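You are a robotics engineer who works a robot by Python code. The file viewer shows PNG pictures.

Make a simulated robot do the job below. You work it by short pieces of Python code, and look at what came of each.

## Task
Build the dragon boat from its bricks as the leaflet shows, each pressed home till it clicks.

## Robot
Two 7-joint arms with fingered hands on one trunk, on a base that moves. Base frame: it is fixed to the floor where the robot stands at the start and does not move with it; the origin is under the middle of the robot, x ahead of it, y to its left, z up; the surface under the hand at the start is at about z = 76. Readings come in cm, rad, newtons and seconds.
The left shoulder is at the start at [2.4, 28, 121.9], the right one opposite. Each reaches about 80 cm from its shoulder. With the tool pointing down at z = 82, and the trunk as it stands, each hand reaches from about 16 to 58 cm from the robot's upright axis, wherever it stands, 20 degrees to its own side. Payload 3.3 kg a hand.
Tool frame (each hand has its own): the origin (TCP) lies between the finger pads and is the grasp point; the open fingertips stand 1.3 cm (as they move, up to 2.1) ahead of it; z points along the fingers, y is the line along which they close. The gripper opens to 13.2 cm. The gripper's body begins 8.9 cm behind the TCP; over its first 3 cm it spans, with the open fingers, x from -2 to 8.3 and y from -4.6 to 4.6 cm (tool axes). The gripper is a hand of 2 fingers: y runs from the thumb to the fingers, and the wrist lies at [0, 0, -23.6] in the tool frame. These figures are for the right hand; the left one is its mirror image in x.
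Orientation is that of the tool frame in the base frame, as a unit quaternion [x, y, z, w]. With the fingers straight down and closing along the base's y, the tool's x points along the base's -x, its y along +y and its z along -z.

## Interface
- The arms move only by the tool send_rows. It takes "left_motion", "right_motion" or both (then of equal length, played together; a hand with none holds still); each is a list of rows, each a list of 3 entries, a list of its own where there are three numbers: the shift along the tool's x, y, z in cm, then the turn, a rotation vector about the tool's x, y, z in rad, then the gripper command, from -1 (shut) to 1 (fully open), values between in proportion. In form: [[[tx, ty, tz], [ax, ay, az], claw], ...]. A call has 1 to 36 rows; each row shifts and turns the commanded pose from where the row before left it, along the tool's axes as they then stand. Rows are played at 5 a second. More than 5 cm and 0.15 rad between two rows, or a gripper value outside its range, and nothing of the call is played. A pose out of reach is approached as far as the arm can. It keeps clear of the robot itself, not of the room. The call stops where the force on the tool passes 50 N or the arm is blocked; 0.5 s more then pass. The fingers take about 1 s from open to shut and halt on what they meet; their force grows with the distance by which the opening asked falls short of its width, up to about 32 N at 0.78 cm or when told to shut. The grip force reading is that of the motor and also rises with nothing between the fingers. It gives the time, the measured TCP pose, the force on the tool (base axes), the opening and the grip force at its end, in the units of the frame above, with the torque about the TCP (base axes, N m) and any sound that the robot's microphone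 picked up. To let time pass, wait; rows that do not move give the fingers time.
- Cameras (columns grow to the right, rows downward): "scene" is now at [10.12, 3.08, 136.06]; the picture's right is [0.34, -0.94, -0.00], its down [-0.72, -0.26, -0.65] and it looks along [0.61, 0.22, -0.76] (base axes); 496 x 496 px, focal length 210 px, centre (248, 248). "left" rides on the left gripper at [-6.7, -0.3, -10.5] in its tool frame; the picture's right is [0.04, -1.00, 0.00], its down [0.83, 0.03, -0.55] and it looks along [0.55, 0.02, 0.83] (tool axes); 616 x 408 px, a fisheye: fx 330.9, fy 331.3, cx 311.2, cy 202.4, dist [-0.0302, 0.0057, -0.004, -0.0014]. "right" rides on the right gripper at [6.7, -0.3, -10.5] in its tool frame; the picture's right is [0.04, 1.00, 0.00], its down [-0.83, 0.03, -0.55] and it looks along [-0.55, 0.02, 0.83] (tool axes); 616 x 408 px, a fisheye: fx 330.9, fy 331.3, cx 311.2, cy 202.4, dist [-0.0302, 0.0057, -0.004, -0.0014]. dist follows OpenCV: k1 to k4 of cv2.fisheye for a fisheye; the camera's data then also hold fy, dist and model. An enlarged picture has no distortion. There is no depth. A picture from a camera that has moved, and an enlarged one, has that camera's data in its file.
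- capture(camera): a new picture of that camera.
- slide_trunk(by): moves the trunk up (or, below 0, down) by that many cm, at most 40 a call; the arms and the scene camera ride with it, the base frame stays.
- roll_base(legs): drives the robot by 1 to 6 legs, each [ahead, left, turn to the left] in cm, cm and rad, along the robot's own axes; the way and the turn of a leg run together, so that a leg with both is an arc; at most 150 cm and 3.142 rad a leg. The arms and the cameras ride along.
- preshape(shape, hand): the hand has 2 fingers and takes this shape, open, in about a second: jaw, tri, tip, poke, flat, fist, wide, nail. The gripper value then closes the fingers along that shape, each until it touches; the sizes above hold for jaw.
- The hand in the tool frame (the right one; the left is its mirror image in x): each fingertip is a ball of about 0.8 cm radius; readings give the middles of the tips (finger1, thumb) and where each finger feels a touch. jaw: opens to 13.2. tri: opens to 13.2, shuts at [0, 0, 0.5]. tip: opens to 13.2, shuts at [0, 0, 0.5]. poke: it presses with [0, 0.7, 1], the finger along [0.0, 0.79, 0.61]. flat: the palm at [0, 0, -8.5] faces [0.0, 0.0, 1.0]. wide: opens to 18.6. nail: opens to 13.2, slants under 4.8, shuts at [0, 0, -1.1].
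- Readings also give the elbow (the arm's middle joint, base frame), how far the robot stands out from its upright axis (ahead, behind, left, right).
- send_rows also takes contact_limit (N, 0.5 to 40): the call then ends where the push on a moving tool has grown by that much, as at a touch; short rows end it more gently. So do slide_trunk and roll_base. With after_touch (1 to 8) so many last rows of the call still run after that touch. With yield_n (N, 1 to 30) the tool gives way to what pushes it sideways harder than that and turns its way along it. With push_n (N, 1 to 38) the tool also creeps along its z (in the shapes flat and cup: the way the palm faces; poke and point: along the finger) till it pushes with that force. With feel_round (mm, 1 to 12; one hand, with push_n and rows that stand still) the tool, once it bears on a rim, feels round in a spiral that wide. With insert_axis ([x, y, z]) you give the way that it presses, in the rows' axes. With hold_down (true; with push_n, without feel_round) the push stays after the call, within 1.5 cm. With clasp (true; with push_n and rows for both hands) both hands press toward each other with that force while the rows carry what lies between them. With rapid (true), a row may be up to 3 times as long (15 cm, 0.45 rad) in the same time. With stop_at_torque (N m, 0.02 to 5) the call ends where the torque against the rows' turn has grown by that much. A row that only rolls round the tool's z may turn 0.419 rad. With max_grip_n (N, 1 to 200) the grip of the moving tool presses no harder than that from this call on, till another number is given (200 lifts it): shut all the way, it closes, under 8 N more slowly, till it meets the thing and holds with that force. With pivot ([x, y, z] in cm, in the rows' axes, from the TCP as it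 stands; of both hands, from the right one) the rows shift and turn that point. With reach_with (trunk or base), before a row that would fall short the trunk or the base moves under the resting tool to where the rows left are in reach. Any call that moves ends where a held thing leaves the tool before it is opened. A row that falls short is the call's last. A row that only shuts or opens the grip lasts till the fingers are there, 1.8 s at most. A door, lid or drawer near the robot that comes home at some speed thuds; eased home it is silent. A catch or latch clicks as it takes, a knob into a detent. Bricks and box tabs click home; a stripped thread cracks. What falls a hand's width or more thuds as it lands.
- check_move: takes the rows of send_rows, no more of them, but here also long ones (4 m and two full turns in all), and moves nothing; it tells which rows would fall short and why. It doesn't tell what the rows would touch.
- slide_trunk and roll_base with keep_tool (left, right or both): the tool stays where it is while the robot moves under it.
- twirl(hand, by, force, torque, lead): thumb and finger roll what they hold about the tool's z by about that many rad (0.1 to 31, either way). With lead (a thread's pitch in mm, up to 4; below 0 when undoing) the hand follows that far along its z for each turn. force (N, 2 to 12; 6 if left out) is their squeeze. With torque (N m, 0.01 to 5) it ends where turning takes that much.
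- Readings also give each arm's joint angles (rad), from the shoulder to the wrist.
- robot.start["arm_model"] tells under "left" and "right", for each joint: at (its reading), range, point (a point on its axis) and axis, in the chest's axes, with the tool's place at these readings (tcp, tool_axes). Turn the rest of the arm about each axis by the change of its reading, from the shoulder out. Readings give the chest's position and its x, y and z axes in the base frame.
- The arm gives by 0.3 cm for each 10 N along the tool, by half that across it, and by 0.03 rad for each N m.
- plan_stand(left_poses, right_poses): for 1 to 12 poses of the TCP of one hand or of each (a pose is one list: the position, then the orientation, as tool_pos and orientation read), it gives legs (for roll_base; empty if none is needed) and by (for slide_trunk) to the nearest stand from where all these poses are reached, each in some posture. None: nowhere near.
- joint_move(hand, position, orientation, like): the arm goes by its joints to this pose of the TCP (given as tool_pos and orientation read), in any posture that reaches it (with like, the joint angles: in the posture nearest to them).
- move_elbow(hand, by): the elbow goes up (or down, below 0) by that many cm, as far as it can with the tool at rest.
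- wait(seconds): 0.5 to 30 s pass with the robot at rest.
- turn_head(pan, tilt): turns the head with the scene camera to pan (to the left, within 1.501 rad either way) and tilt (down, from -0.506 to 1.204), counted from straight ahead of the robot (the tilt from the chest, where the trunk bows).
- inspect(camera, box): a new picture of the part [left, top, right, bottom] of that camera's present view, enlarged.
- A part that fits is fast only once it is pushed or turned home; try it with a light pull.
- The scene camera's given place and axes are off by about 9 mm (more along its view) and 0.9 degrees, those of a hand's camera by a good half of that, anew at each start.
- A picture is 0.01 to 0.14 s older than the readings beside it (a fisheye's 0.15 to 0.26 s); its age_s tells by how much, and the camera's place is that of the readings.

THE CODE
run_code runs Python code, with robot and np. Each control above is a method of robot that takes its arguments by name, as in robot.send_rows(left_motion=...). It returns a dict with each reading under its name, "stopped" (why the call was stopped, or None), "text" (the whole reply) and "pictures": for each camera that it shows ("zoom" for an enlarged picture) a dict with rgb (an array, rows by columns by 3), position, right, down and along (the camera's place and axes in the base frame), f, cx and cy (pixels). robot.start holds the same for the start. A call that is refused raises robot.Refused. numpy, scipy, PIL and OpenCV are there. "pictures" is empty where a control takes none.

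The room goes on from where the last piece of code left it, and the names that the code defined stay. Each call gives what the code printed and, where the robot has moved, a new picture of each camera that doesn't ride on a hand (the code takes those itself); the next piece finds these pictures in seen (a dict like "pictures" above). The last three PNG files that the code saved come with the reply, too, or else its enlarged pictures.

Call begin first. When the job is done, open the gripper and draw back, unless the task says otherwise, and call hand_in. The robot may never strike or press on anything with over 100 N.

Request:
begin()

```text
The code runs in /workdir/runs/start0.
time_s: 0.0
left_tool_pos: [28.58, 19.74, 107.9]
left_orientation: [0.0, 1.0, -0.001, 0.0]
left_ft_force: [0.1, -0.9, -1.3]
left_wrist_torque: [0.02, 0.0, 0.04]
left_width: 13.18
left_grip_force: 0.0
left_shape: jaw
left_fingertips: [[0.02, 7.41, 0.49], [0.0, -7.43, 0.53]]
left_joint angles: [2.327, 0.525, -1.719, 2.239, -1.339, 0.634, -1.396]
left_elbow: [22.38, 40.14, 139.61]
right_tool_pos: [34.35, -4.11, 108.7]
right_orientation: [0.0, 1.0, -0.001, 0.0]
right_ft_force: [0.3, -0.2, -0.5]
right_wrist_torque: [0.01, 0.02, -0.01]
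right_width: 13.18
right_grip_force: 0.0
right_shape: jaw
right_fingertips: [[-0.03, 7.41, 0.5], [0.1, -7.39, 0.5]]
right_joint angles: [2.327, -0.052, -1.848, 1.58, -1.241, 0.731, 1.649]
right_elbow: [24.5, -23.88, 140.49]
trunk travel left (down, up): [-50.0, 26.1]
robot x, y, heading: [0.01, -0.3, -0.003]
stands out: [38.6, 28.0, 46.4, 33.4]
chest position: [0.85, 0.18, 121.86]
chest axes: [[0.9997, 0.0, -0.0231], [0.0, 1.0, -0.001], [0.0231, 0.001, 0.9997]]
head pan, tilt: [0.351, 0.866]
at 0 s; pictures: scene
```

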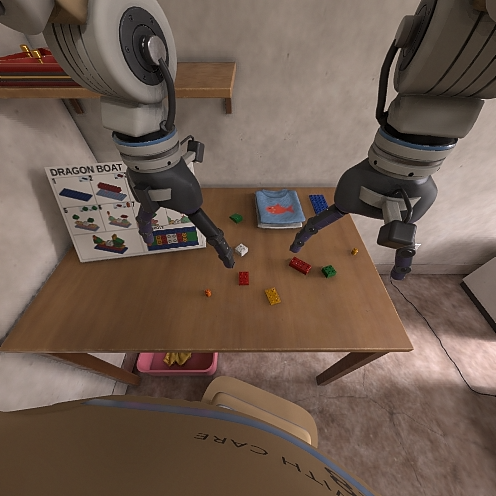

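```python
import json
print({k:v for k,v in robot.start.items() if k not in ('pictures','text')})
from PIL import Image
for c in ['left','right']:
    r=robot.capture(camera=c)
    print(r.keys(), r['text'])
    p=r['pictures'][c]
    print({k:v for k,v in p.items() if k!='rgb'})
    Image.fromarray(p['rgb']).save(c+'.png')
```

```text
{'stopped': None, 'time_s': 0.0, 'left_tool_pos': [28.58, 19.74, 107.9], 'left_orientation': [0.0, 1.0, -0.001, 0.0], 'left_ft_force': [0.1, -0.9, -1.3], 'left_wrist_torque': [0.02, 0.0, 0.04], 'left_width': 13.18, 'left_grip_force': 0.0, 'left_shape': 'jaw', 'left_fingertips': [[0.02, 7.41, 0.49], [0.0, -7.43, 0.53]], 'left_joint angles': [2.327, 0.525, -1.719, 2.239, -1.339, 0.634, -1.396], 'left_elbow': [22.38, 40.14, 139.61], 'right_tool_pos': [34.35, -4.11, 108.7], 'right_orientation': [0.0, 1.0, -0.001, 0.0], 'right_ft_force': [0.3, -0.2, -0.5], 'right_wrist_torque': [0.01, 0.02, -0.01], 'right_width': 13.18, 'right_grip_force': 0.0, 'right_shape': 'jaw', 'right_fingertips': [[-0.03, 7.41, 0.5], [0.1, -7.39, 0.5]], 'right_joint angles': [2.327, -0.052, -1.848, 1.58, -1.241, 0.731, 1.649], 'right_elbow': [24.5, -23.88, 140.49], 'trunk travel left (down, up)': [-50.0, 26.1], 'robot x, y, heading': [0.01, -0.3, -0.003], 'stands out': [38.6, 28.0, 46.4, 33.4], 'chest position': [0.85, 0.18, 121.86], 'chest axes': [[0.9997, 0.0, -0.0231], [0.0, 1.0, -0.001], [0.0231, 0.001, 0.9997]], 'head pan, tilt': [0.351, 0.866], 'arm_model': {'left': {'at': [2.32583, 0.52465, -1.71828, 2.23943, -1.33884, 0.63338, -1.39661], 'range': [[-1.15192, 2.96706], [-0.40143, 2.56563], [-2.56563, 2.56563], [0.03491, 2.51327], [-1.46608, 1.46608], [-2.00713, 2.00713], [-3.00197, 3.00197]], 'point': [[1.59, 21.3, 0.11], [1.59, 27.9, 0.12], [7.08, 32.28, 5.32], [21.19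, 40.05, 18.12], [22.84, 20.21, 16.17], [27.11, 19.49, 10.57], [27.25, 19.5, 5.07]], 'axis': [[0.0, -1.0, -0.001], [-0.6877, -0.0007, 0.726], [-0.6284, -0.5003, -0.5957], [0.6268, 0.128, -0.7686], [-0.7787, 0.1383, -0.6119], [0.1713, 0.9852, 0.0047], [-0.0256, -0.0003, 0.9997]], 'slides': [False, False, False, False, False, False, False], 'tcp': [27.72, 19.5, -13.06], 'tool_axes': [[-0.9997, -0.002, -0.0256], [-0.002, 1.0, 0.0003], [0.0256, 0.0003, -0.9997]]}, 'right': {'at': [2.32722, -0.05184, -1.84813, 1.579, -1.24128, 0.73077, 1.64986], 'range': [[-1.15192, 2.96706], [-0.40143, 2.56563], [-2.56563, 2.56563], [0.03491, 2.51327], [-1.46608, 1.46608], [-2.00713, 2.00713], [-3.00197, 3.00197]], 'point': [[1.59, -21.53, 0.07], [1.59, -28.14, 0.06], [7.91, -27.69, 6.07], [23.1, -23.93, 19.44], [28.06, -4.75, 16.68], [32.9, -4.38, 11.53], [33.04, -4.38, 6.03]], 'axis': [[0.0, -1.0, -0.001], [0.6888, 0.0007, -0.7249], [0.724, 0.0511, 0.6879], [-0.6728, 0.2728, 0.6877], [0.7252, 0.059, 0.686], [-0.0791, 0.9969, -0.0021], [0.0252, -0.0002, -0.9997]], 'slides': [False, False, False, False, False, False, False], 'tcp': [33.5, -4.38, -12.1], 'tool_axes': [[-0.9997, -0.0002, -0.0252], [-0.0002, 1.0, -0.0002], [0.0252, -0.0002, -0.9997]]}}}
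dict_keys(['stopped', 'text', 'taken', 'pictures']) taken
{'position': array([ 35.21,  19.43, 118.35]), 'right': array([-3.730e-02, -9.993e-01,  2.000e-04]), 'down': array([-0.8325,  0.0312,  0.5531]), 'along': array([-0.5527,  0.0205, -0.833 ]), 'f': 330.9, 'cx': 311.2, 'cy': 202.4, 'fy': 331.3, 'dist': array([-0.0302,  0.0057, -0.004 , -0.0014]), 'model': 'fisheye', 'age_s': 0.225}
dict_keys(['stopped', 'text', 'taken', 'pictures']) taken
{'position': array([ 27.69,  -4.48, 119.22]), 'right': array([-0.0405,  0.9992, -0.0013]), 'down': array([0.8338, 0.0346, 0.551 ]), 'along': array([ 0.5506,  0.0213, -0.8345]), 'f': 330.9, 'cx': 311.2, 'cy': 202.4, 'fy': 331.3, 'dist': array([-0.0302,  0.0057, -0.004 , -0.0014]), 'model': 'fisheye', 'age_s': 0.217}
at 0 s; pictures: left.png, right.png
```

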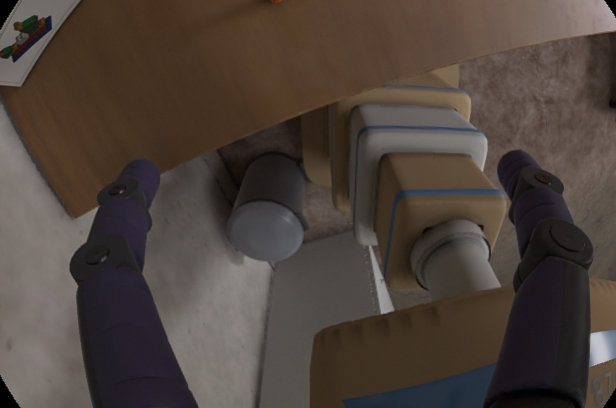

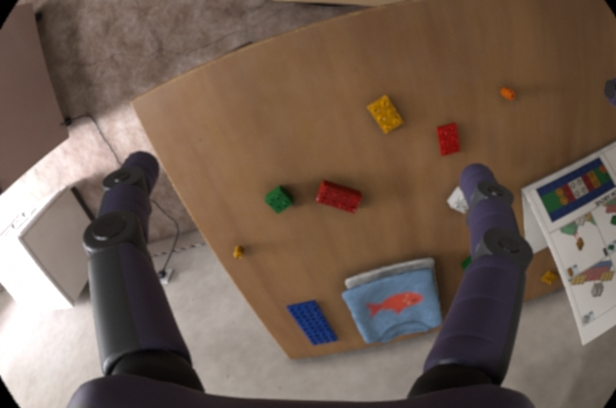

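```python
from scipy.spatial.transform import Rotation as Rot
import cv2
S=dict(robot.start)
def upd(r):
    for k,v in r.items():
        if k not in ('pictures','text'): S[k]=v
    return r
def pose(h):
    return np.array(S[h+'_tool_pos'],float), Rot.from_quat(S[h+'_orientation'])
def save(p,name,scale=1):
    im=Image.fromarray(p['rgb'] if isinstance(p,dict) else p)
    if scale!=1: im=im.resize((int(im.width*scale),int(im.height*scale)),Image.LANCZOS)
    im.save(name)
def zoom(cam,box,name=None):
    r=robot.inspect(camera=cam,box=[int(b) for b in box])
    p=list(r['pictures'].values())[0]
    if name: save(p,name)
    return p
p=zoom('scene',[35,150,215,270],'z1.png')
print(p['rgb'].shape,{k:v for k,v in p.items() if k!='rgb'})
p=zoom('scene',[190,175,370,320],'z2.png')
```

```text
(496, 496, 3) {'position': array([ 10.12,   3.08, 136.06]), 'right': array([ 3.443e-01, -9.389e-01, -3.000e-04]), 'down': array([-0.7172, -0.2629, -0.6453]), 'along': array([ 0.6058,  0.2224, -0.7639]), 'f': 578.9, 'cx': 586.9, 'cy': 352.7, 'age_s': 0.047}
at 0 s; pictures: z1.png, z2.png
```

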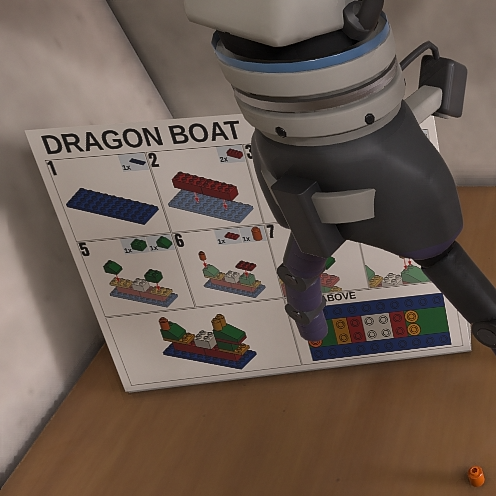

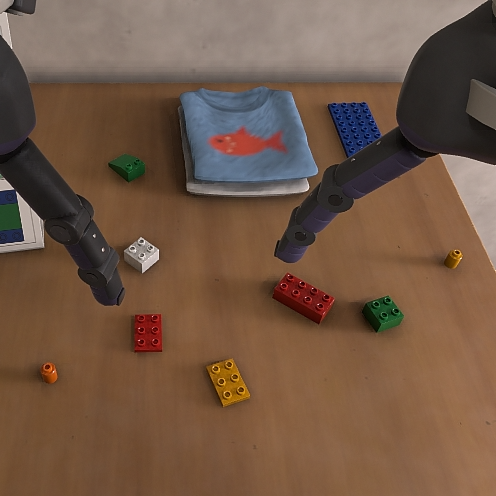

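```python
def rows_to(h,pos=None,R=None,grip=1.0,step=4.0,astep=0.13,start=None,nmin=1):
    p0,R0=pose(h) if start is None else start
    pos=p0 if pos is None else np.array(pos,float)
    R=R0 if R is None else R
    rv=(R0.inv()*R).as_rotvec()
    n=max(nmin,int(np.ceil(np.linalg.norm(pos-p0)/step)),int(np.ceil(np.linalg.norm(rv)/astep)))
    rows=[];Rc=R0
    d=(pos-p0)/n
    for i in range(n):
        rows.append([list(map(float,Rc.inv().apply(d))),list(map(float,rv/n)),float(grip)])
        Rc=Rc*Rot.from_rotvec(rv/n)
    return rows
G={'left':1.0,'right':1.0}
def brief(h):
    return f"{h} pos {S[h+'_tool_pos']} q {S[h+'_orientation']} F {S[h+'_ft_force']} T {S[h+'_wrist_torque']} w {S[h+'_width']} gf {S[h+'_grip_force']} stop {S['stopped']}"
def send(h,rows,quiet=False,**kw):
    r=None
    for i in range(0,len(rows),36):
        r=upd(robot.send_rows(**{h+'_motion':rows[i:i+36]},**kw))
        if r['stopped']: break
    if not quiet: print(brief(h))
    return r
def goto(h,pos=None,R=None,grip=None,step=4.0,astep=0.13,quiet=False,nmin=1,**kw):
    if grip is not None: G[h]=grip
    return send(h,rows_to(h,pos,R,G[h],step,astep,nmin=nmin),quiet=quiet,**kw)
def check(h,pos=None,R=None):
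    r=robot.check_move(**{h+'_motion':rows_to(h,pos,R,G[h],step=5,astep=0.15)[:36]})
    return r['text']
print(check('left',[15,36,108]))
print(check('right',[28,-28,108]))
```

```text
left hand would fall short: row 2, 3, 4, 5 (row 2: joint 4 at its end (1 is at the shoulder); short by 0.4 cm and 0.0 rad; the last pose is in reach with the trunk moved by -10.0 cm; with reach_with the robot looks for a place from which the rows are in reach)
left fingertips at the last pose, as now bent (base frame): [[14.8, 43.2, 107.7], [14.8, 28.3, 107.7]]
every row is in reach
right fingertips at the last pose, as now bent (base frame): [[27.9, -20.8, 107.6], [27.9, -35.6, 107.6]]
at 0 s; pictures: scene
```

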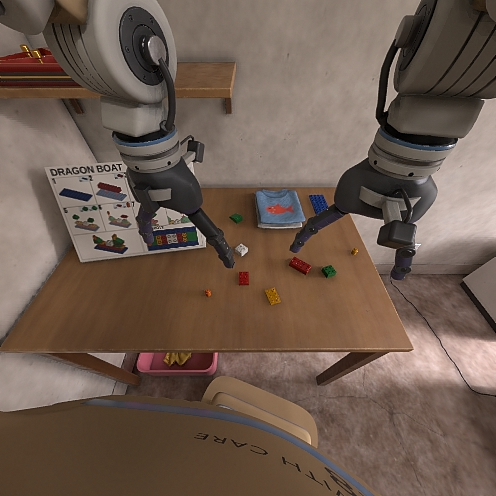

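```python
goto('right',[28,-30,106])
print(check('left',[32,0,106]))
goto('left',[32,2,106])
upd(robot.turn_head(pan=0.85,tilt=0.7))
```

```text
right pos [28.0, -30.32, 106.05] q [0.0, 1.0, -0.001, 0.0] F [1.0, 0.1, -0.1] T [0.0, 0.0, 0.02] w 13.18 gf 0.2 stop None
every row is in reach
left fingertips at the last pose, as now bent (base frame): [[31.9, 7.5, 105.6], [32.0, -7.4, 105.6]]
left pos [32.01, 2.08, 106.11] q [0.0, 1.0, 0.0, -0.001] F [-0.1, 0.4, 0.6] T [0.01, 0.0, 0.03] w 13.18 gf 0.0 stop None
at 6 s; pictures: scene
```

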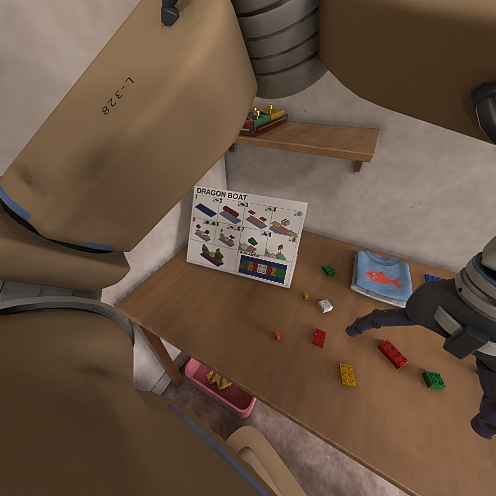

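```python
p=zoom('scene',[183,175,313,305]); save(p,'z1.png',2)
p=zoom('scene',[190,185,255,250]); save(p,'z2.png',2)
p=zoom('scene',[240,198,305,263]); save(p,'z3.png',2)
```

```text
at 6 s; pictures: z1.png, z2.png, z3.png
```

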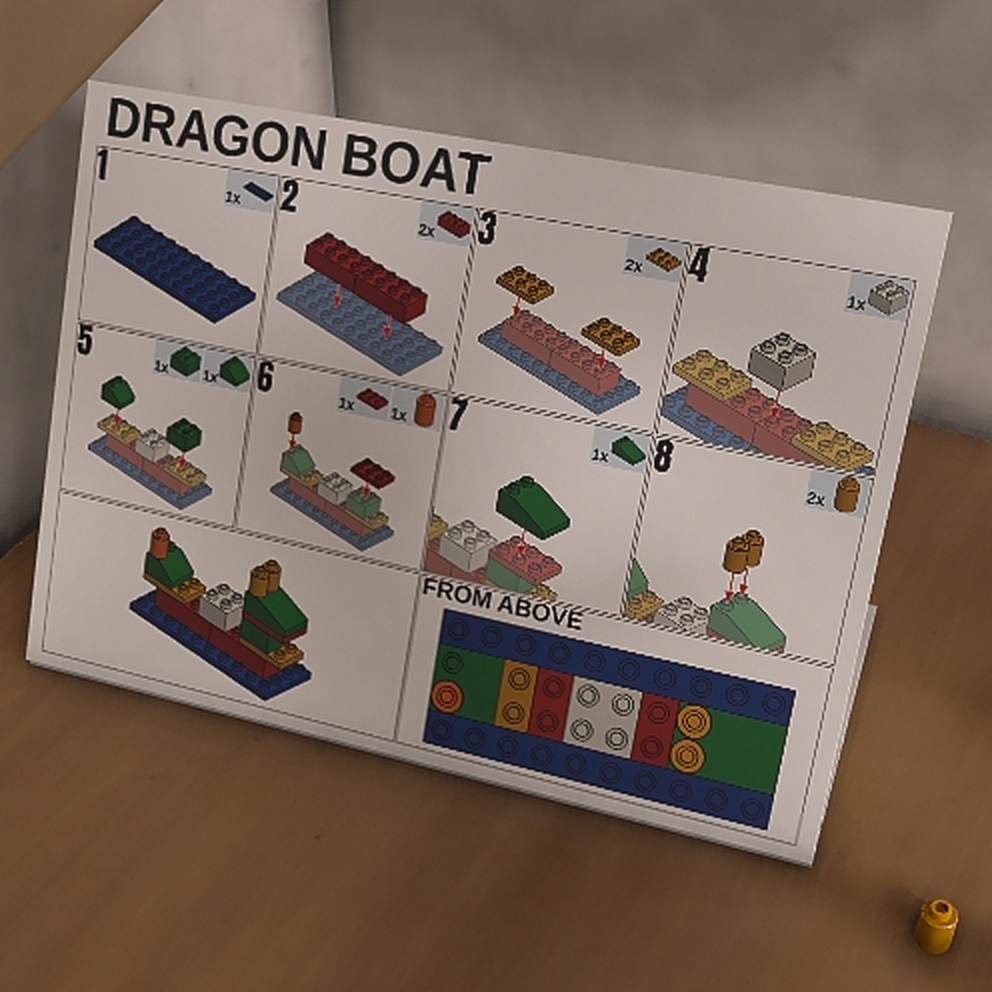

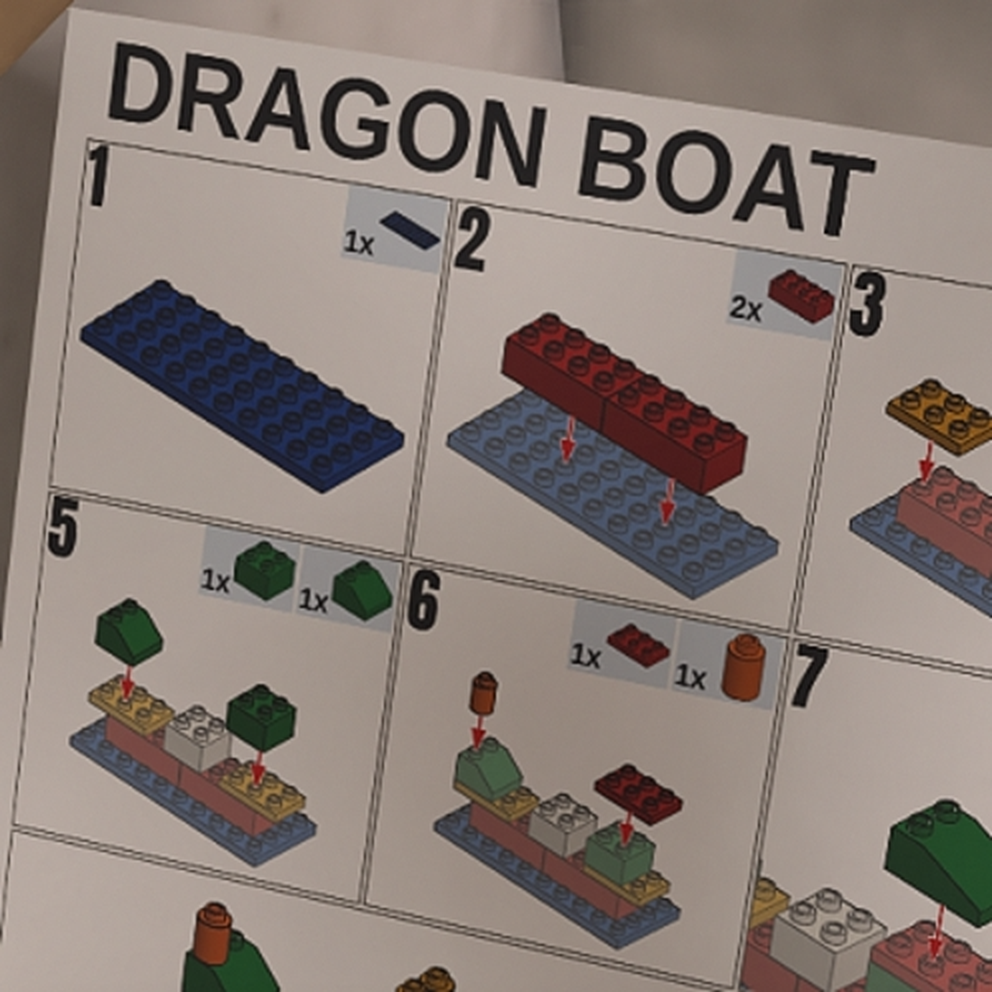

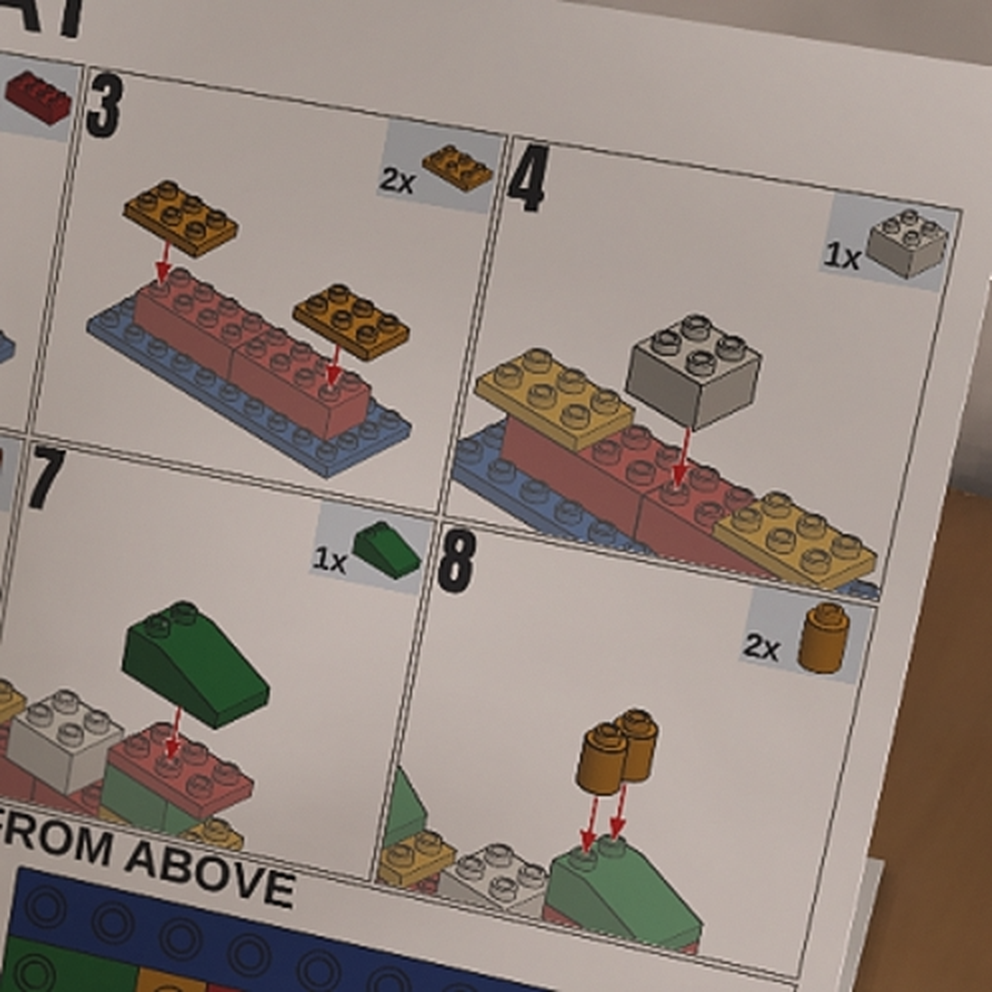

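```python
p=zoom('scene',[192,228,242,278]); save(p,'z1.png',2)
p=zoom('scene',[235,240,295,290]); save(p,'z2.png',2)
p=zoom('scene',[265,235,465,435]); save(p,'z3.png',2)
```

```text
at 6 s; pictures: z1.png, z2.png, z3.png
```

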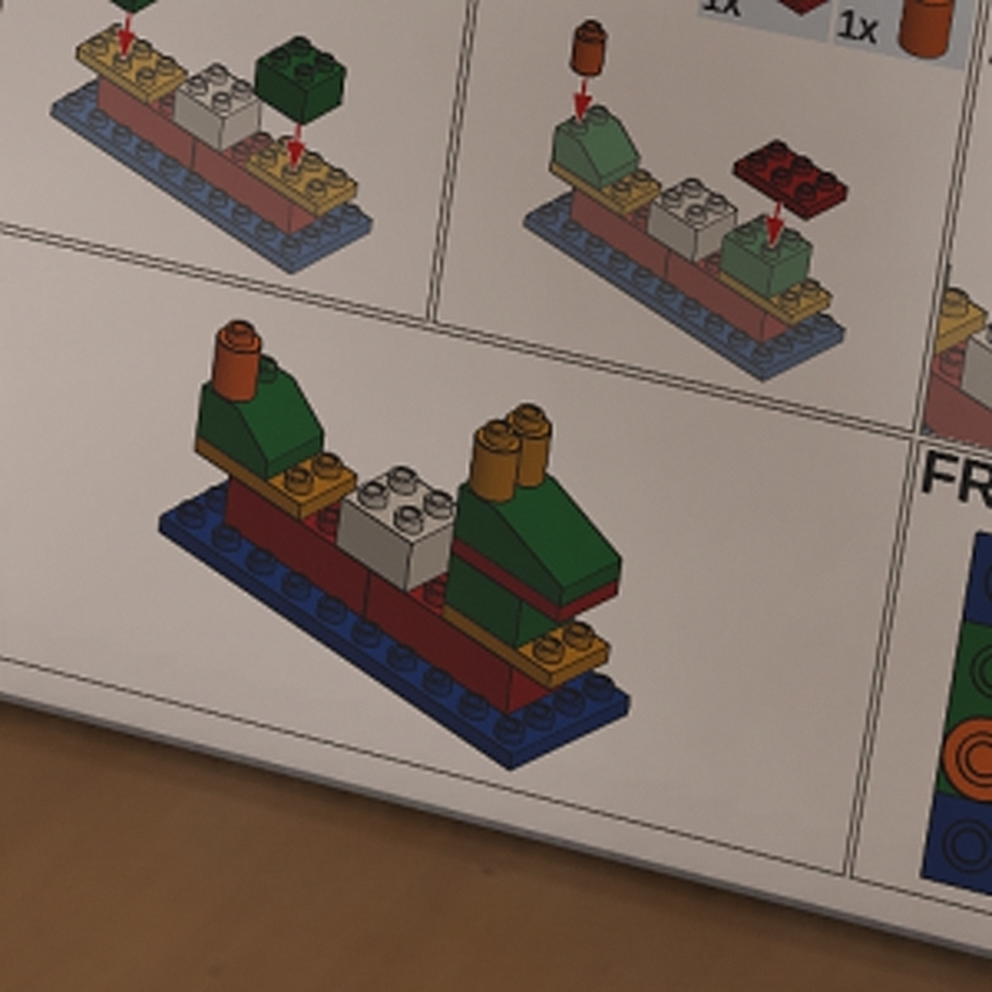

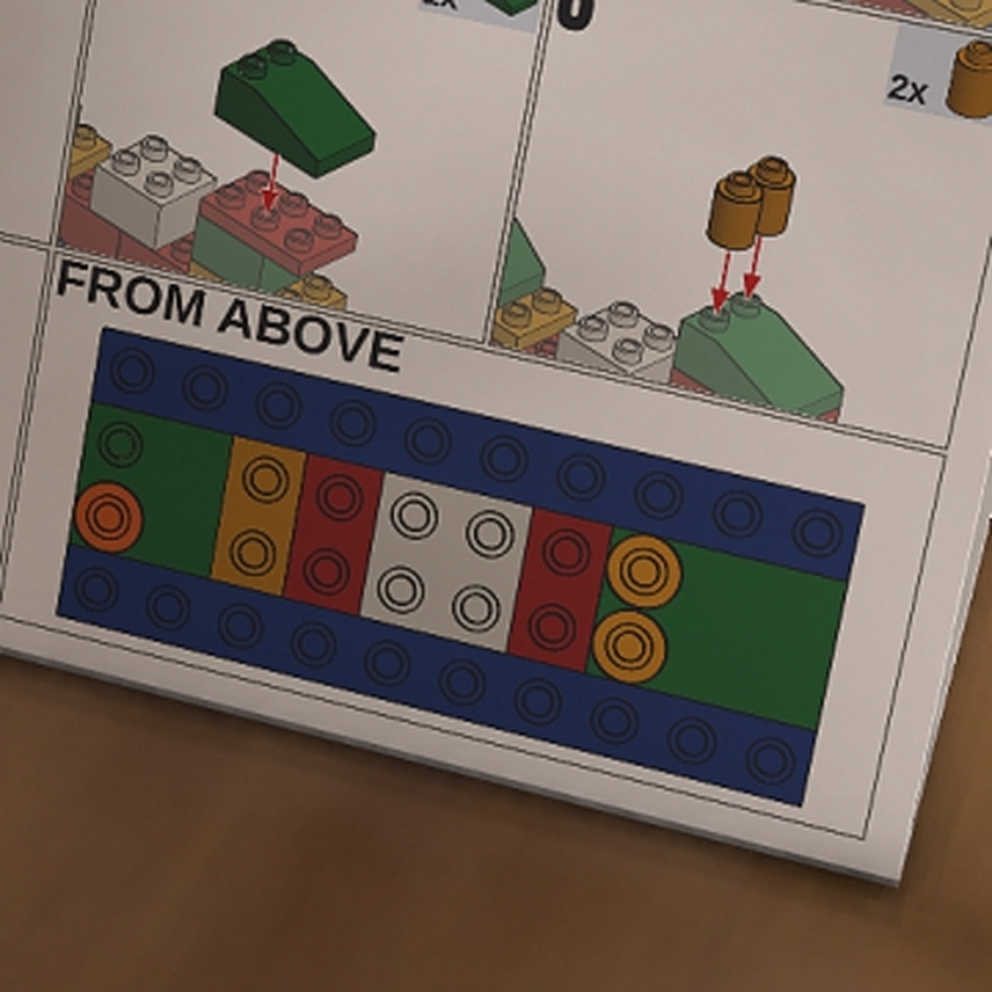

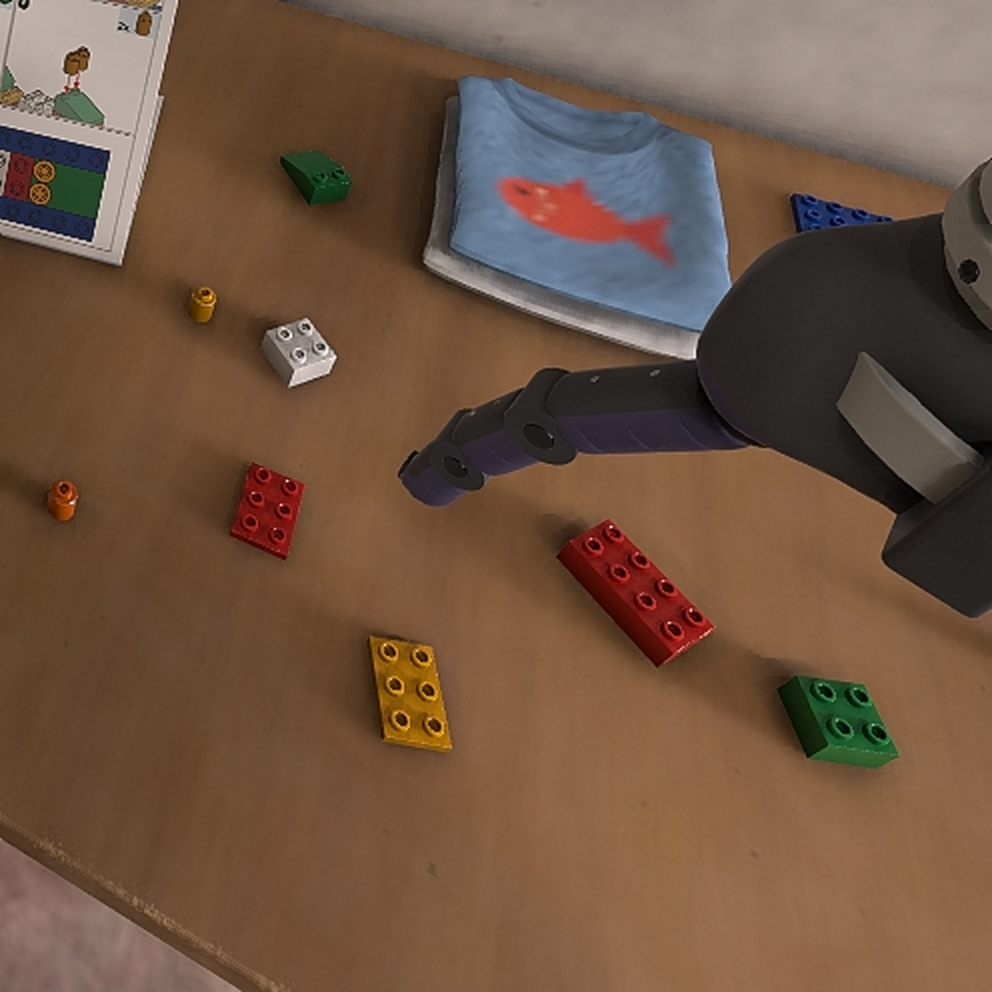

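```python
p=zoom('scene',[225,85,305,165]); save(p,'z1.png',2)
r=robot.capture(camera='right'); save(r['pictures']['right'],'z2.png',2)
r=robot.capture(camera='left'); save(r['pictures']['left'],'z3.png',2)
```

```text
at 6 s; pictures: z1.png, z2.png, z3.png
```

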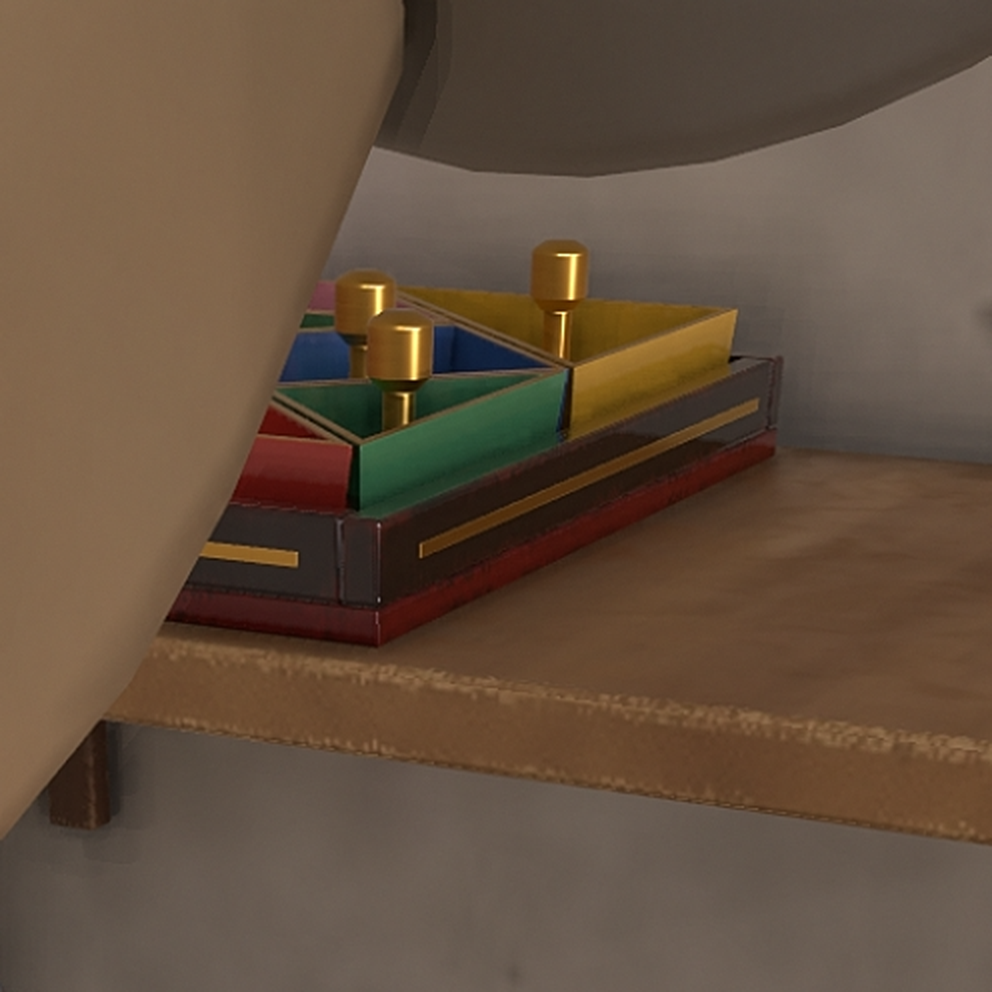

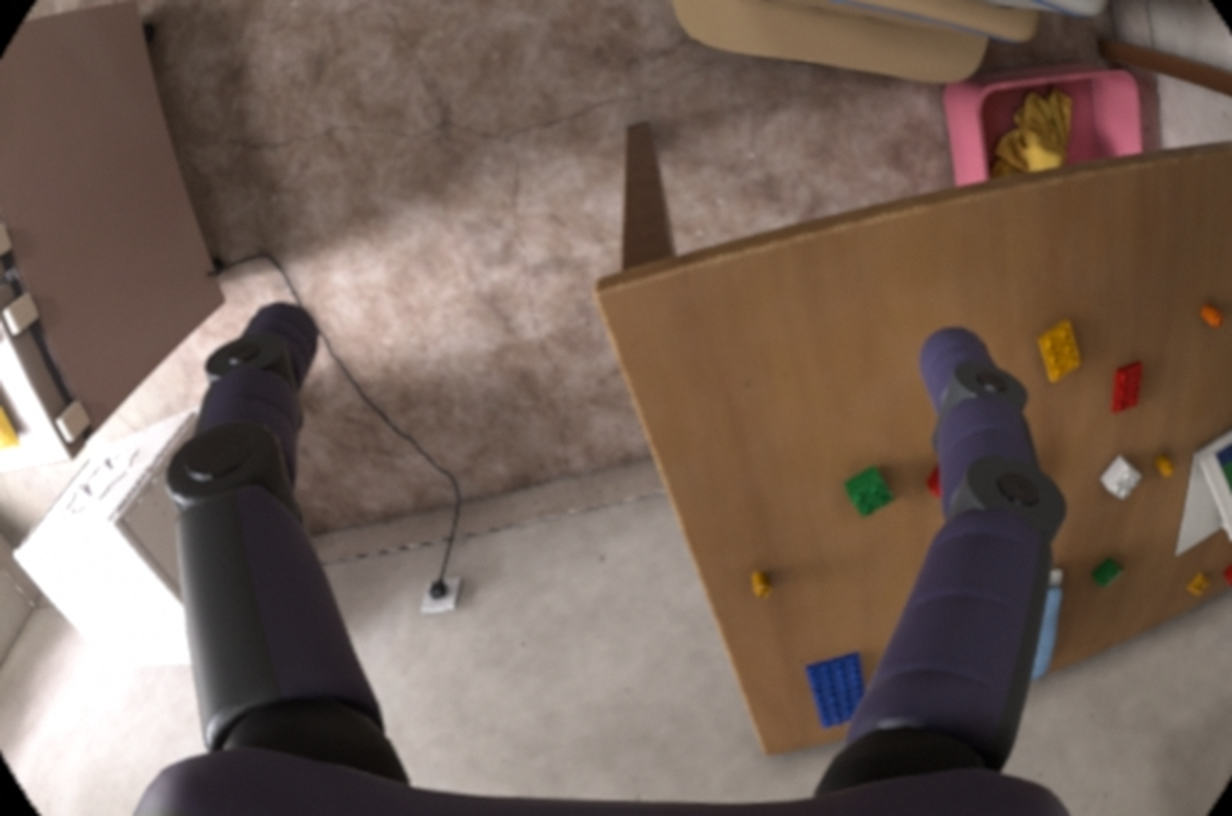

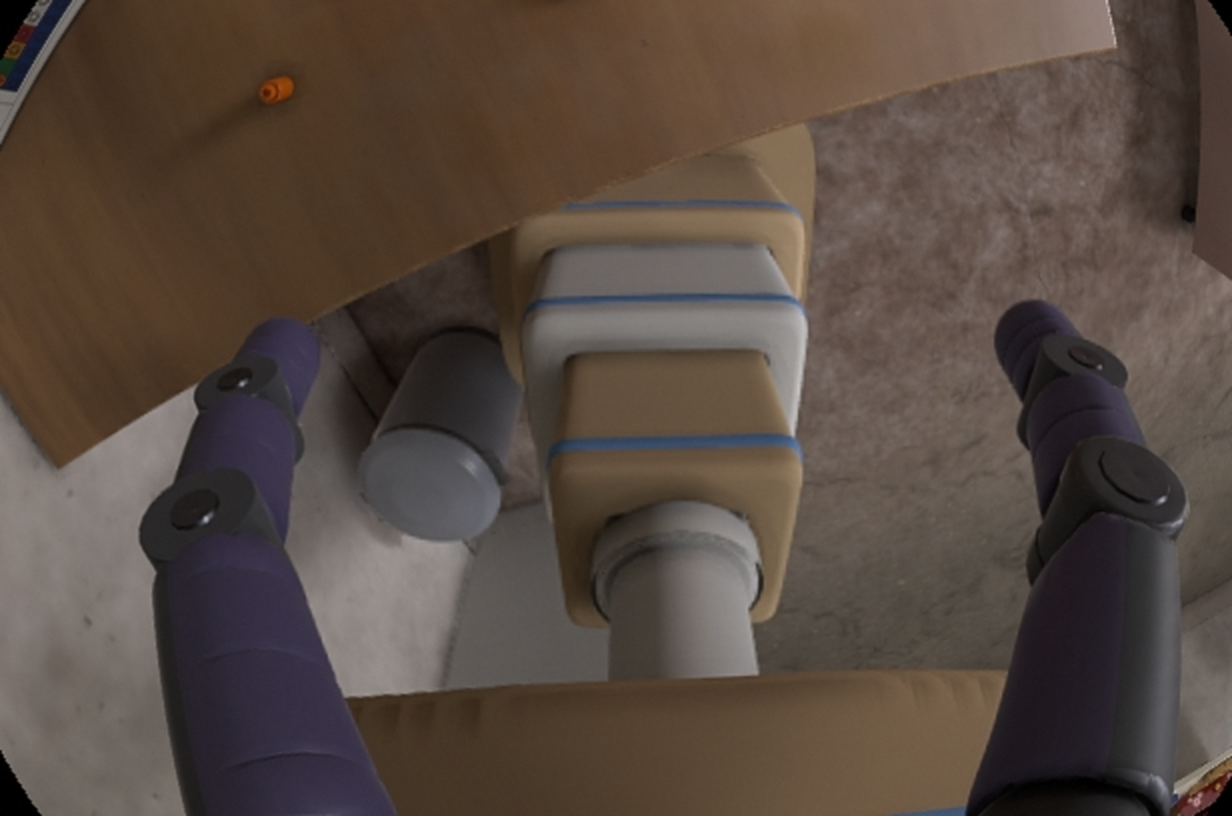

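```python
def ray(p,u,v):
    x=(u-p['cx'])/p['f']; y=(v-p['cy'])/p.get('fy',p['f'])
    if p.get('model')=='fisheye':
        td=np.hypot(x,y); th=td; k=p['dist']
        for _ in range(20):
            th=td/(1+k[0]*th**2+k[1]*th**4+k[2]*th**6+k[3]*th**8)
        s=np.sin(th)/td if td>1e-9 else 1
        d=np.array([x*s,y*s,np.cos(th)])
    else:
        d=np.array([x,y,1.]); d/=np.linalg.norm(d)
    return d[0]*np.array(p['right'])+d[1]*np.array(p['down'])+d[2]*np.array(p['along'])
def onz(p,u,v,z=76):
    d=ray(p,u,v); o=np.array(p['position']); return o+d*(z-o[2])/d[2]
def proj(p,P):
    P=np.atleast_2d(np.array(P,float))-np.array(p['position'])
    X=P@np.array(p['right']);Y=P@np.array(p['down']);Z=P@np.array(p['along'])
    if p.get('model')=='fisheye':
        r=np.hypot(X,Y); th=np.arctan2(r,Z);k=p['dist']
        td=th*(1+k[0]*th**2+k[1]*th**4+k[2]*th**6+k[3]*th**8)
        x=X/np.maximum(r,1e-9)*td;y=Y/np.maximum(r,1e-9)*td
    else: x=X/Z;y=Y/Z
    return np.stack([x*p['f']+p['cx'],y*p.get('fy',p['f'])+p['cy']],1)
def tri(obs):
    A=np.zeros((3,3));b=np.zeros(3)
    for p,u,v in obs:
        d=ray(p,u,v);M=np.eye(3)-np.outer(d,d);A+=M;b+=M@np.array(p['position'])
    return np.linalg.solve(A,b)
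np.set_printoptions(precision=2,suppress=True)
p0=robot.start['pictures']['scene']
for n,(u,v) in dict(tFL=(0,351),tFR=(413,349),tBR=(332,188),tB=(210,188),tL=(75,249),leafBL=(80,262),leafBR=(206,247),blue=(318,201),red24=(300,266),green22=(329,271),yround=(354,253),yplate=(272,296),rplate=(243,278),white=(242,250),orange=(208,294),slope3=(236,218),shirtFL=(258,227),shirtFR=(304,227),shirtBL=(256,193),shirtBR=(297,191)).items():
    print(n,onz(p0,u,v))
pr=robot.capture(camera='right')['pictures']['right']
for n,(u,v) in dict(yp=(599,291),red=(615,287),slope=(553,286),yr=(582,233),legback=(588,276),legfront=(598,228)).items(): print(n,onz(pr,u,v))
p1=seen['scene'] if 'scene' in seen else None
p1=robot.capture(camera='scene')['pictures']['scene']
print({k:v for k,v in p1.items() if k!='rgb'})
print('shelf corner',tri([(p0,232,90),(p1,372,152)]), tri([(p0,236,63),(p1,380,129)]))
print('leaf top left',tri([(p0,44,166),(p1,194,185)]))
```

```text
tFL [ 1.65 69.92 76.  ]
tFR [ 39.83 -32.77  76.  ]
tBR [108.36  -4.99  76.  ]
tB [87.67 51.51 76.  ]
tL [35.1  80.96 76.  ]
leafBL [31.17 74.23 76.  ]
leafBR [52.78 35.55 76.  ]
blue [95.51  0.02 76.  ]
red24 [56.27  0.7  76.  ]
green22 [57.61 -9.03 76.  ]
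yround [ 68.87 -16.77  76.  ]
yplate [41.84  6.71 76.  ]
rplate [44.86 17.62 76.  ]
white [56.07 22.32 76.  ]
orange [35.55 25.88 76.  ]
slope3 [71.68 31.12 76.  ]
shirtFL [69.7 20.6 76. ]
shirtFR [76.17  2.94 76.  ]
shirtBL [91.55 28.87 76.  ]
shirtBR [99.94 10.7  76.  ]
yp [75.45 56.43 76.  ]
red [75.35 66.35 76.  ]
slope [69.63 30.08 76.  ]
yr [53.32 29.43 76.  ]
legback [67.77 43.63 76.  ]
legfront [52.02 35.05 76.  ]
{'position': array([  8.31,   6.89, 137.58]), 'right': array([ 0.75, -0.66, -0.  ]), 'down': array([-0.43, -0.48, -0.76]), 'along': array([ 0.5 ,  0.57, -0.65]), 'f': 210.1, 'cx': 248.0, 'cy': 248.0, 'age_s': 0.044}
shelf corner [ 63.51  26.5  122.96] [ 81.27  32.77 124.66]
leaf top left [ 45.17  81.61 103.11]
at 6 s; pictures: none, as the robot has not moved
```

```python
goto('left',[30,18,106])
ims=[]
looks={}
for pan,tilt in [(-1.4,0.6),(-0.5,0.6),(0.35,0.3),(1.45,0.7)]:
    r=upd(robot.turn_head(pan=pan,tilt=tilt))
    p=robot.capture(camera='scene')['pictures']['scene']; looks[(pan,tilt)]=p
    ims.append(p['rgb'])
save(np.vstack([np.hstack(ims[:2]),np.hstack(ims[2:])]),'z1.png')
upd(robot.turn_head(pan=0.35,tilt=0.8))
```

```text
left pos [29.68, 18.02, 105.95] q [0.0, 1.0, -0.002, 0.0] F [-0.1, -0.1, -0.1] T [-0.02, -0.05, -0.01] w 13.18 gf 0.0 stop None
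at 17 s; pictures: scene, z1.png
```

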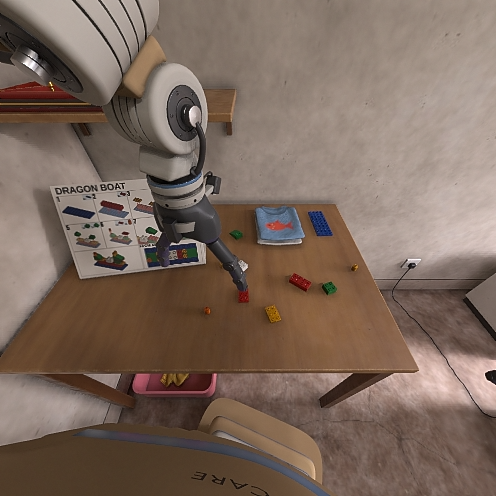

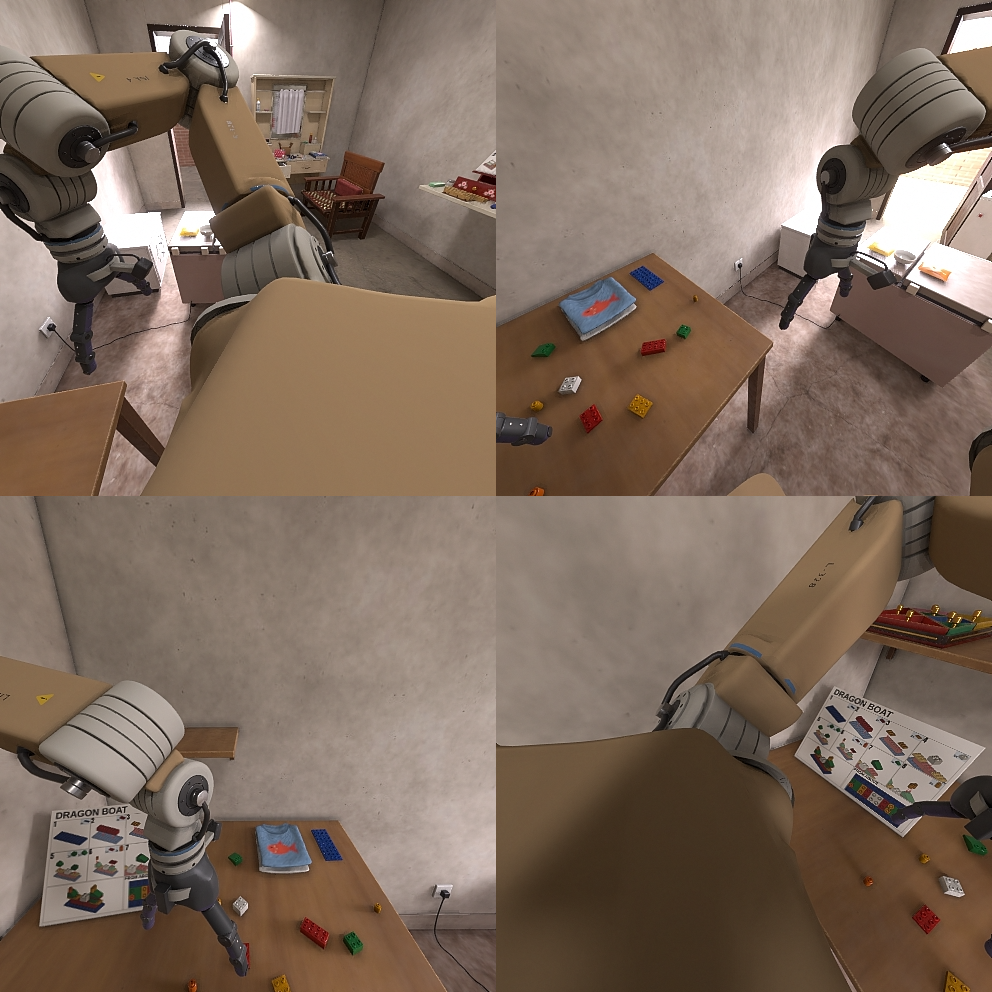

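```python
TH=np.radians(20.4)
A_=np.array([np.cos(TH),np.sin(TH),0]);B_=np.array([-np.sin(TH),np.cos(TH),0]);Z_=np.array([0,0,1.])
def W(a,b,z): return a*A_+b*B_+z*Z_
def T(P): P=np.array(P); return np.array([P@A_,P@B_,P[2]])
def Rd(yawdeg,tilt=0):
    # tool down; -x of tool points to yaw; tilt>0 leans the fingers toward yaw
    return Rot.from_euler('z',yawdeg,degrees=True)*Rot.from_euler('y',-tilt,degrees=True)*Rot.from_quat([0,1,0,0])
print(Rd(0,20).as_matrix())
goto('left',[22,28,100])
print(check('right',[62,-3,100],Rd(70,25)))
```

```text
[[-0.94  0.    0.34]
 [ 0.    1.    0.  ]
 [-0.34  0.   -0.94]]
left pos [25.01, 24.11, 102.34] q [-0.002, 1.0, -0.001, 0.0] F [-0.3, 0.4, -0.7] T [0.0, -0.03, 0.01] w 13.18 gf 0.1 stop None
right hand would fall short: row 9 (row 9: joint 3 at its end (1 is at the shoulder); short by 2.8 cm and 0.087 rad; no clear posture reaches the last pose from here; it does with the base 10.0 cm ahead and 0.0 to the left; it does with the tool turned by [-0.157, -0.454, -0.227] rad about the base axes; with reach_with the robot looks for a place from which the rows are in reach)
right fingertips at the last pose, as now bent (base frame): [[55.0, -0.2, 99.6], [69.0, -5.3, 99.6]]
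at 18 s; pictures: scene
```

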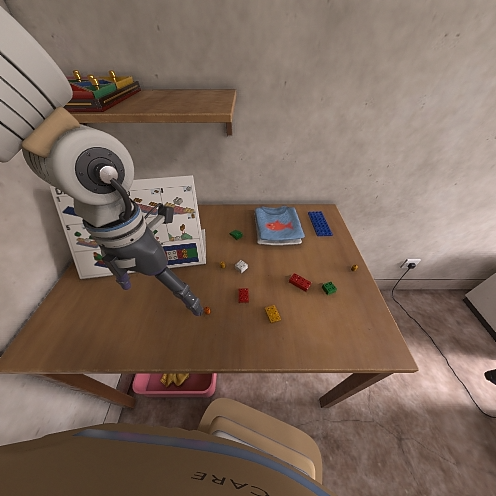

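```python
for pos,R in [([55,-12,100],Rd(60,30)),([58,-15,100],Rd(50,40)),([52,-8,98],Rd(60,20)),([60,-8,100],Rd(45,40))]:
    print(pos,check('right',pos,R))
```

```text
[55, -12, 100] every row is in reach
right fingertips at the last pose, as now bent (base frame): [[48.7, -8.0, 99.6], [61.5, -15.4, 99.6]]
[58, -15, 100] every row is in reach
right fingertips at the last pose, as now bent (base frame): [[52.5, -10.0, 99.7], [63.8, -19.5, 99.7]]
[52, -8, 98] every row is in reach
right fingertips at the last pose, as now bent (base frame): [[45.6, -4.1, 97.6], [58.4, -11.5, 97.6]]
[60, -8, 100] every row is in reach
right fingertips at the last pose, as now bent (base frame): [[54.9, -2.5, 99.7], [65.4, -13.0, 99.7]]
at 18 s; pictures: scene
```

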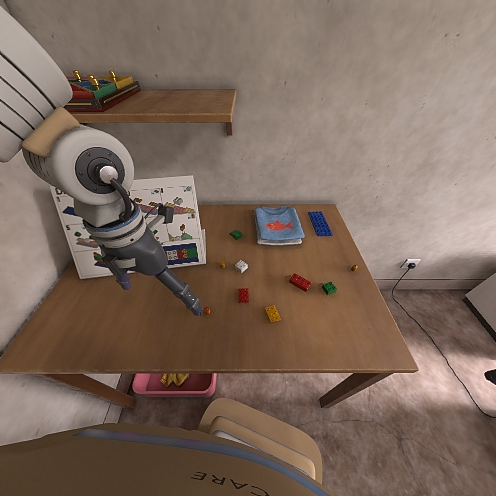

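```python
def cap(c,name=None,scale=2):
    p=robot.capture(camera=c)['pictures'][c]
    if name: save(p,name,scale)
    return p
goto('right',[60,-10,100],Rd(55,35))
pA=cap('right','z1.png')
```

```text
right pos [60.04, -10.18, 100.26] q [-0.442, 0.846, 0.139, 0.265] F [0.9, 0.4, -0.2] T [0.01, 0.02, 0.0] w 13.18 gf 0.0 stop None
at 20 s; pictures: scene, z1.png
```

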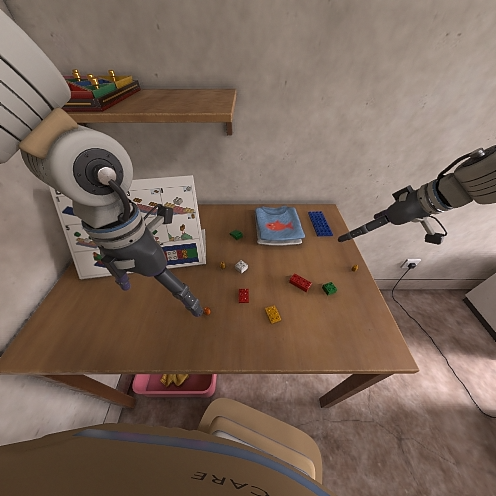

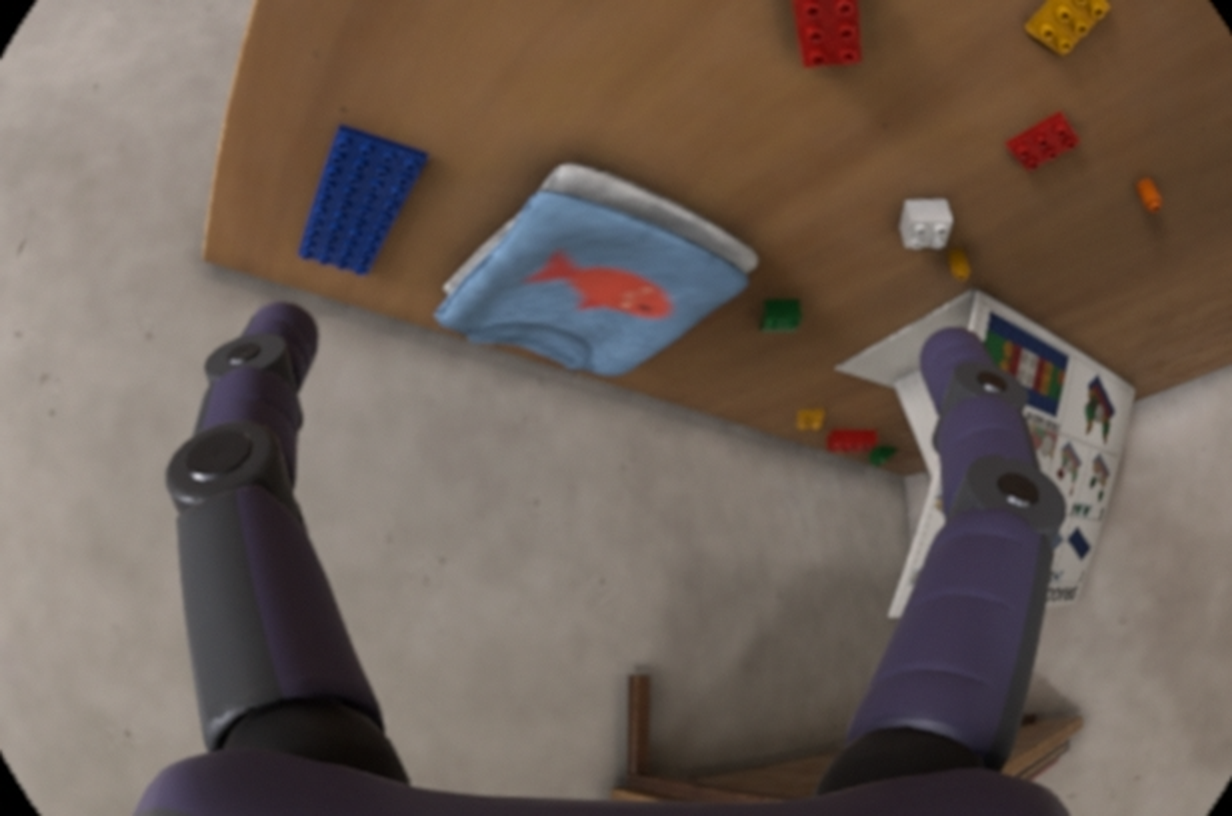

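```python
for n,(u,v) in dict(yp=(810,418),red=(852,437),slope=(882,452),slope3=(780,310),legback=(836,369),legfront=(974,290),leafBL=(1135,388),cornerBL=(905,476),cornerBR=(205,260),blue1=(342,125),blue2=(428,152),blue3=(368,272),blue4=(300,256),sh1=(565,163),sh2=(758,260),sh3=(620,374),sh4=(436,318),white=(926,212),orange=(1147,185)).items(): print(n,T(onz(pA,u/2,v/2)))
ps=seen['scene']
print('leafTR',T(tri([(pA,890/2,616/2),(ps,192,176),(p1,308,202)])))
print('leafTL',T(tri([(pA,1078/2,603/2),(p0,44,166),(p1,194,185)])))
print('bracket bottom',T(tri([(pA,638/2,675/2),(ps,229,135),(p1,358,171)])))
print('shelf BR bottom',T(tri([(pA,614/2,790/2),(ps,235,95)])))
p=zoom('right',[385,175,465,255]); save(p,'z1.png',1.5); print(p['rgb'].shape)
```

```text
yp [90.78 26.73 76.  ]
red [91.6  37.53 76.  ]
slope [92.66 47.4  76.  ]
slope3 [75.35  2.91 76.  ]
legback [79.54 17.03 76.  ]
legfront [60.69 13.09 76.  ]
leafBL [53.04 54.87 76.  ]
cornerBL [97.67 63.42 76.  ]
cornerBR [ 98.51 -43.22  76.  ]
blue1 [ 75.84 -35.85  76.  ]
blue2 [ 75.38 -29.88  76.  ]
blue3 [ 92.03 -28.67  76.  ]
blue4 [ 92.91 -34.76  76.  ]
sh1 [ 71.34 -21.96  76.  ]
sh2 [71.28 -4.33 76.  ]
sh3 [95.53  0.33 76.  ]
sh4 [ 96.15 -20.53  76.  ]
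white [58.29  0.06 76.  ]
orange [41.87  9.15 76.  ]
leafTR [ 75.9   16.91 103.1 ]
leafTL [ 68.28  58.81 103.66]
bracket bottom [ 99.01   5.62 108.13]
shelf BR bottom [100.11   3.83 120.49]
(616, 616, 3)
at 20 s; pictures: z1.png
```

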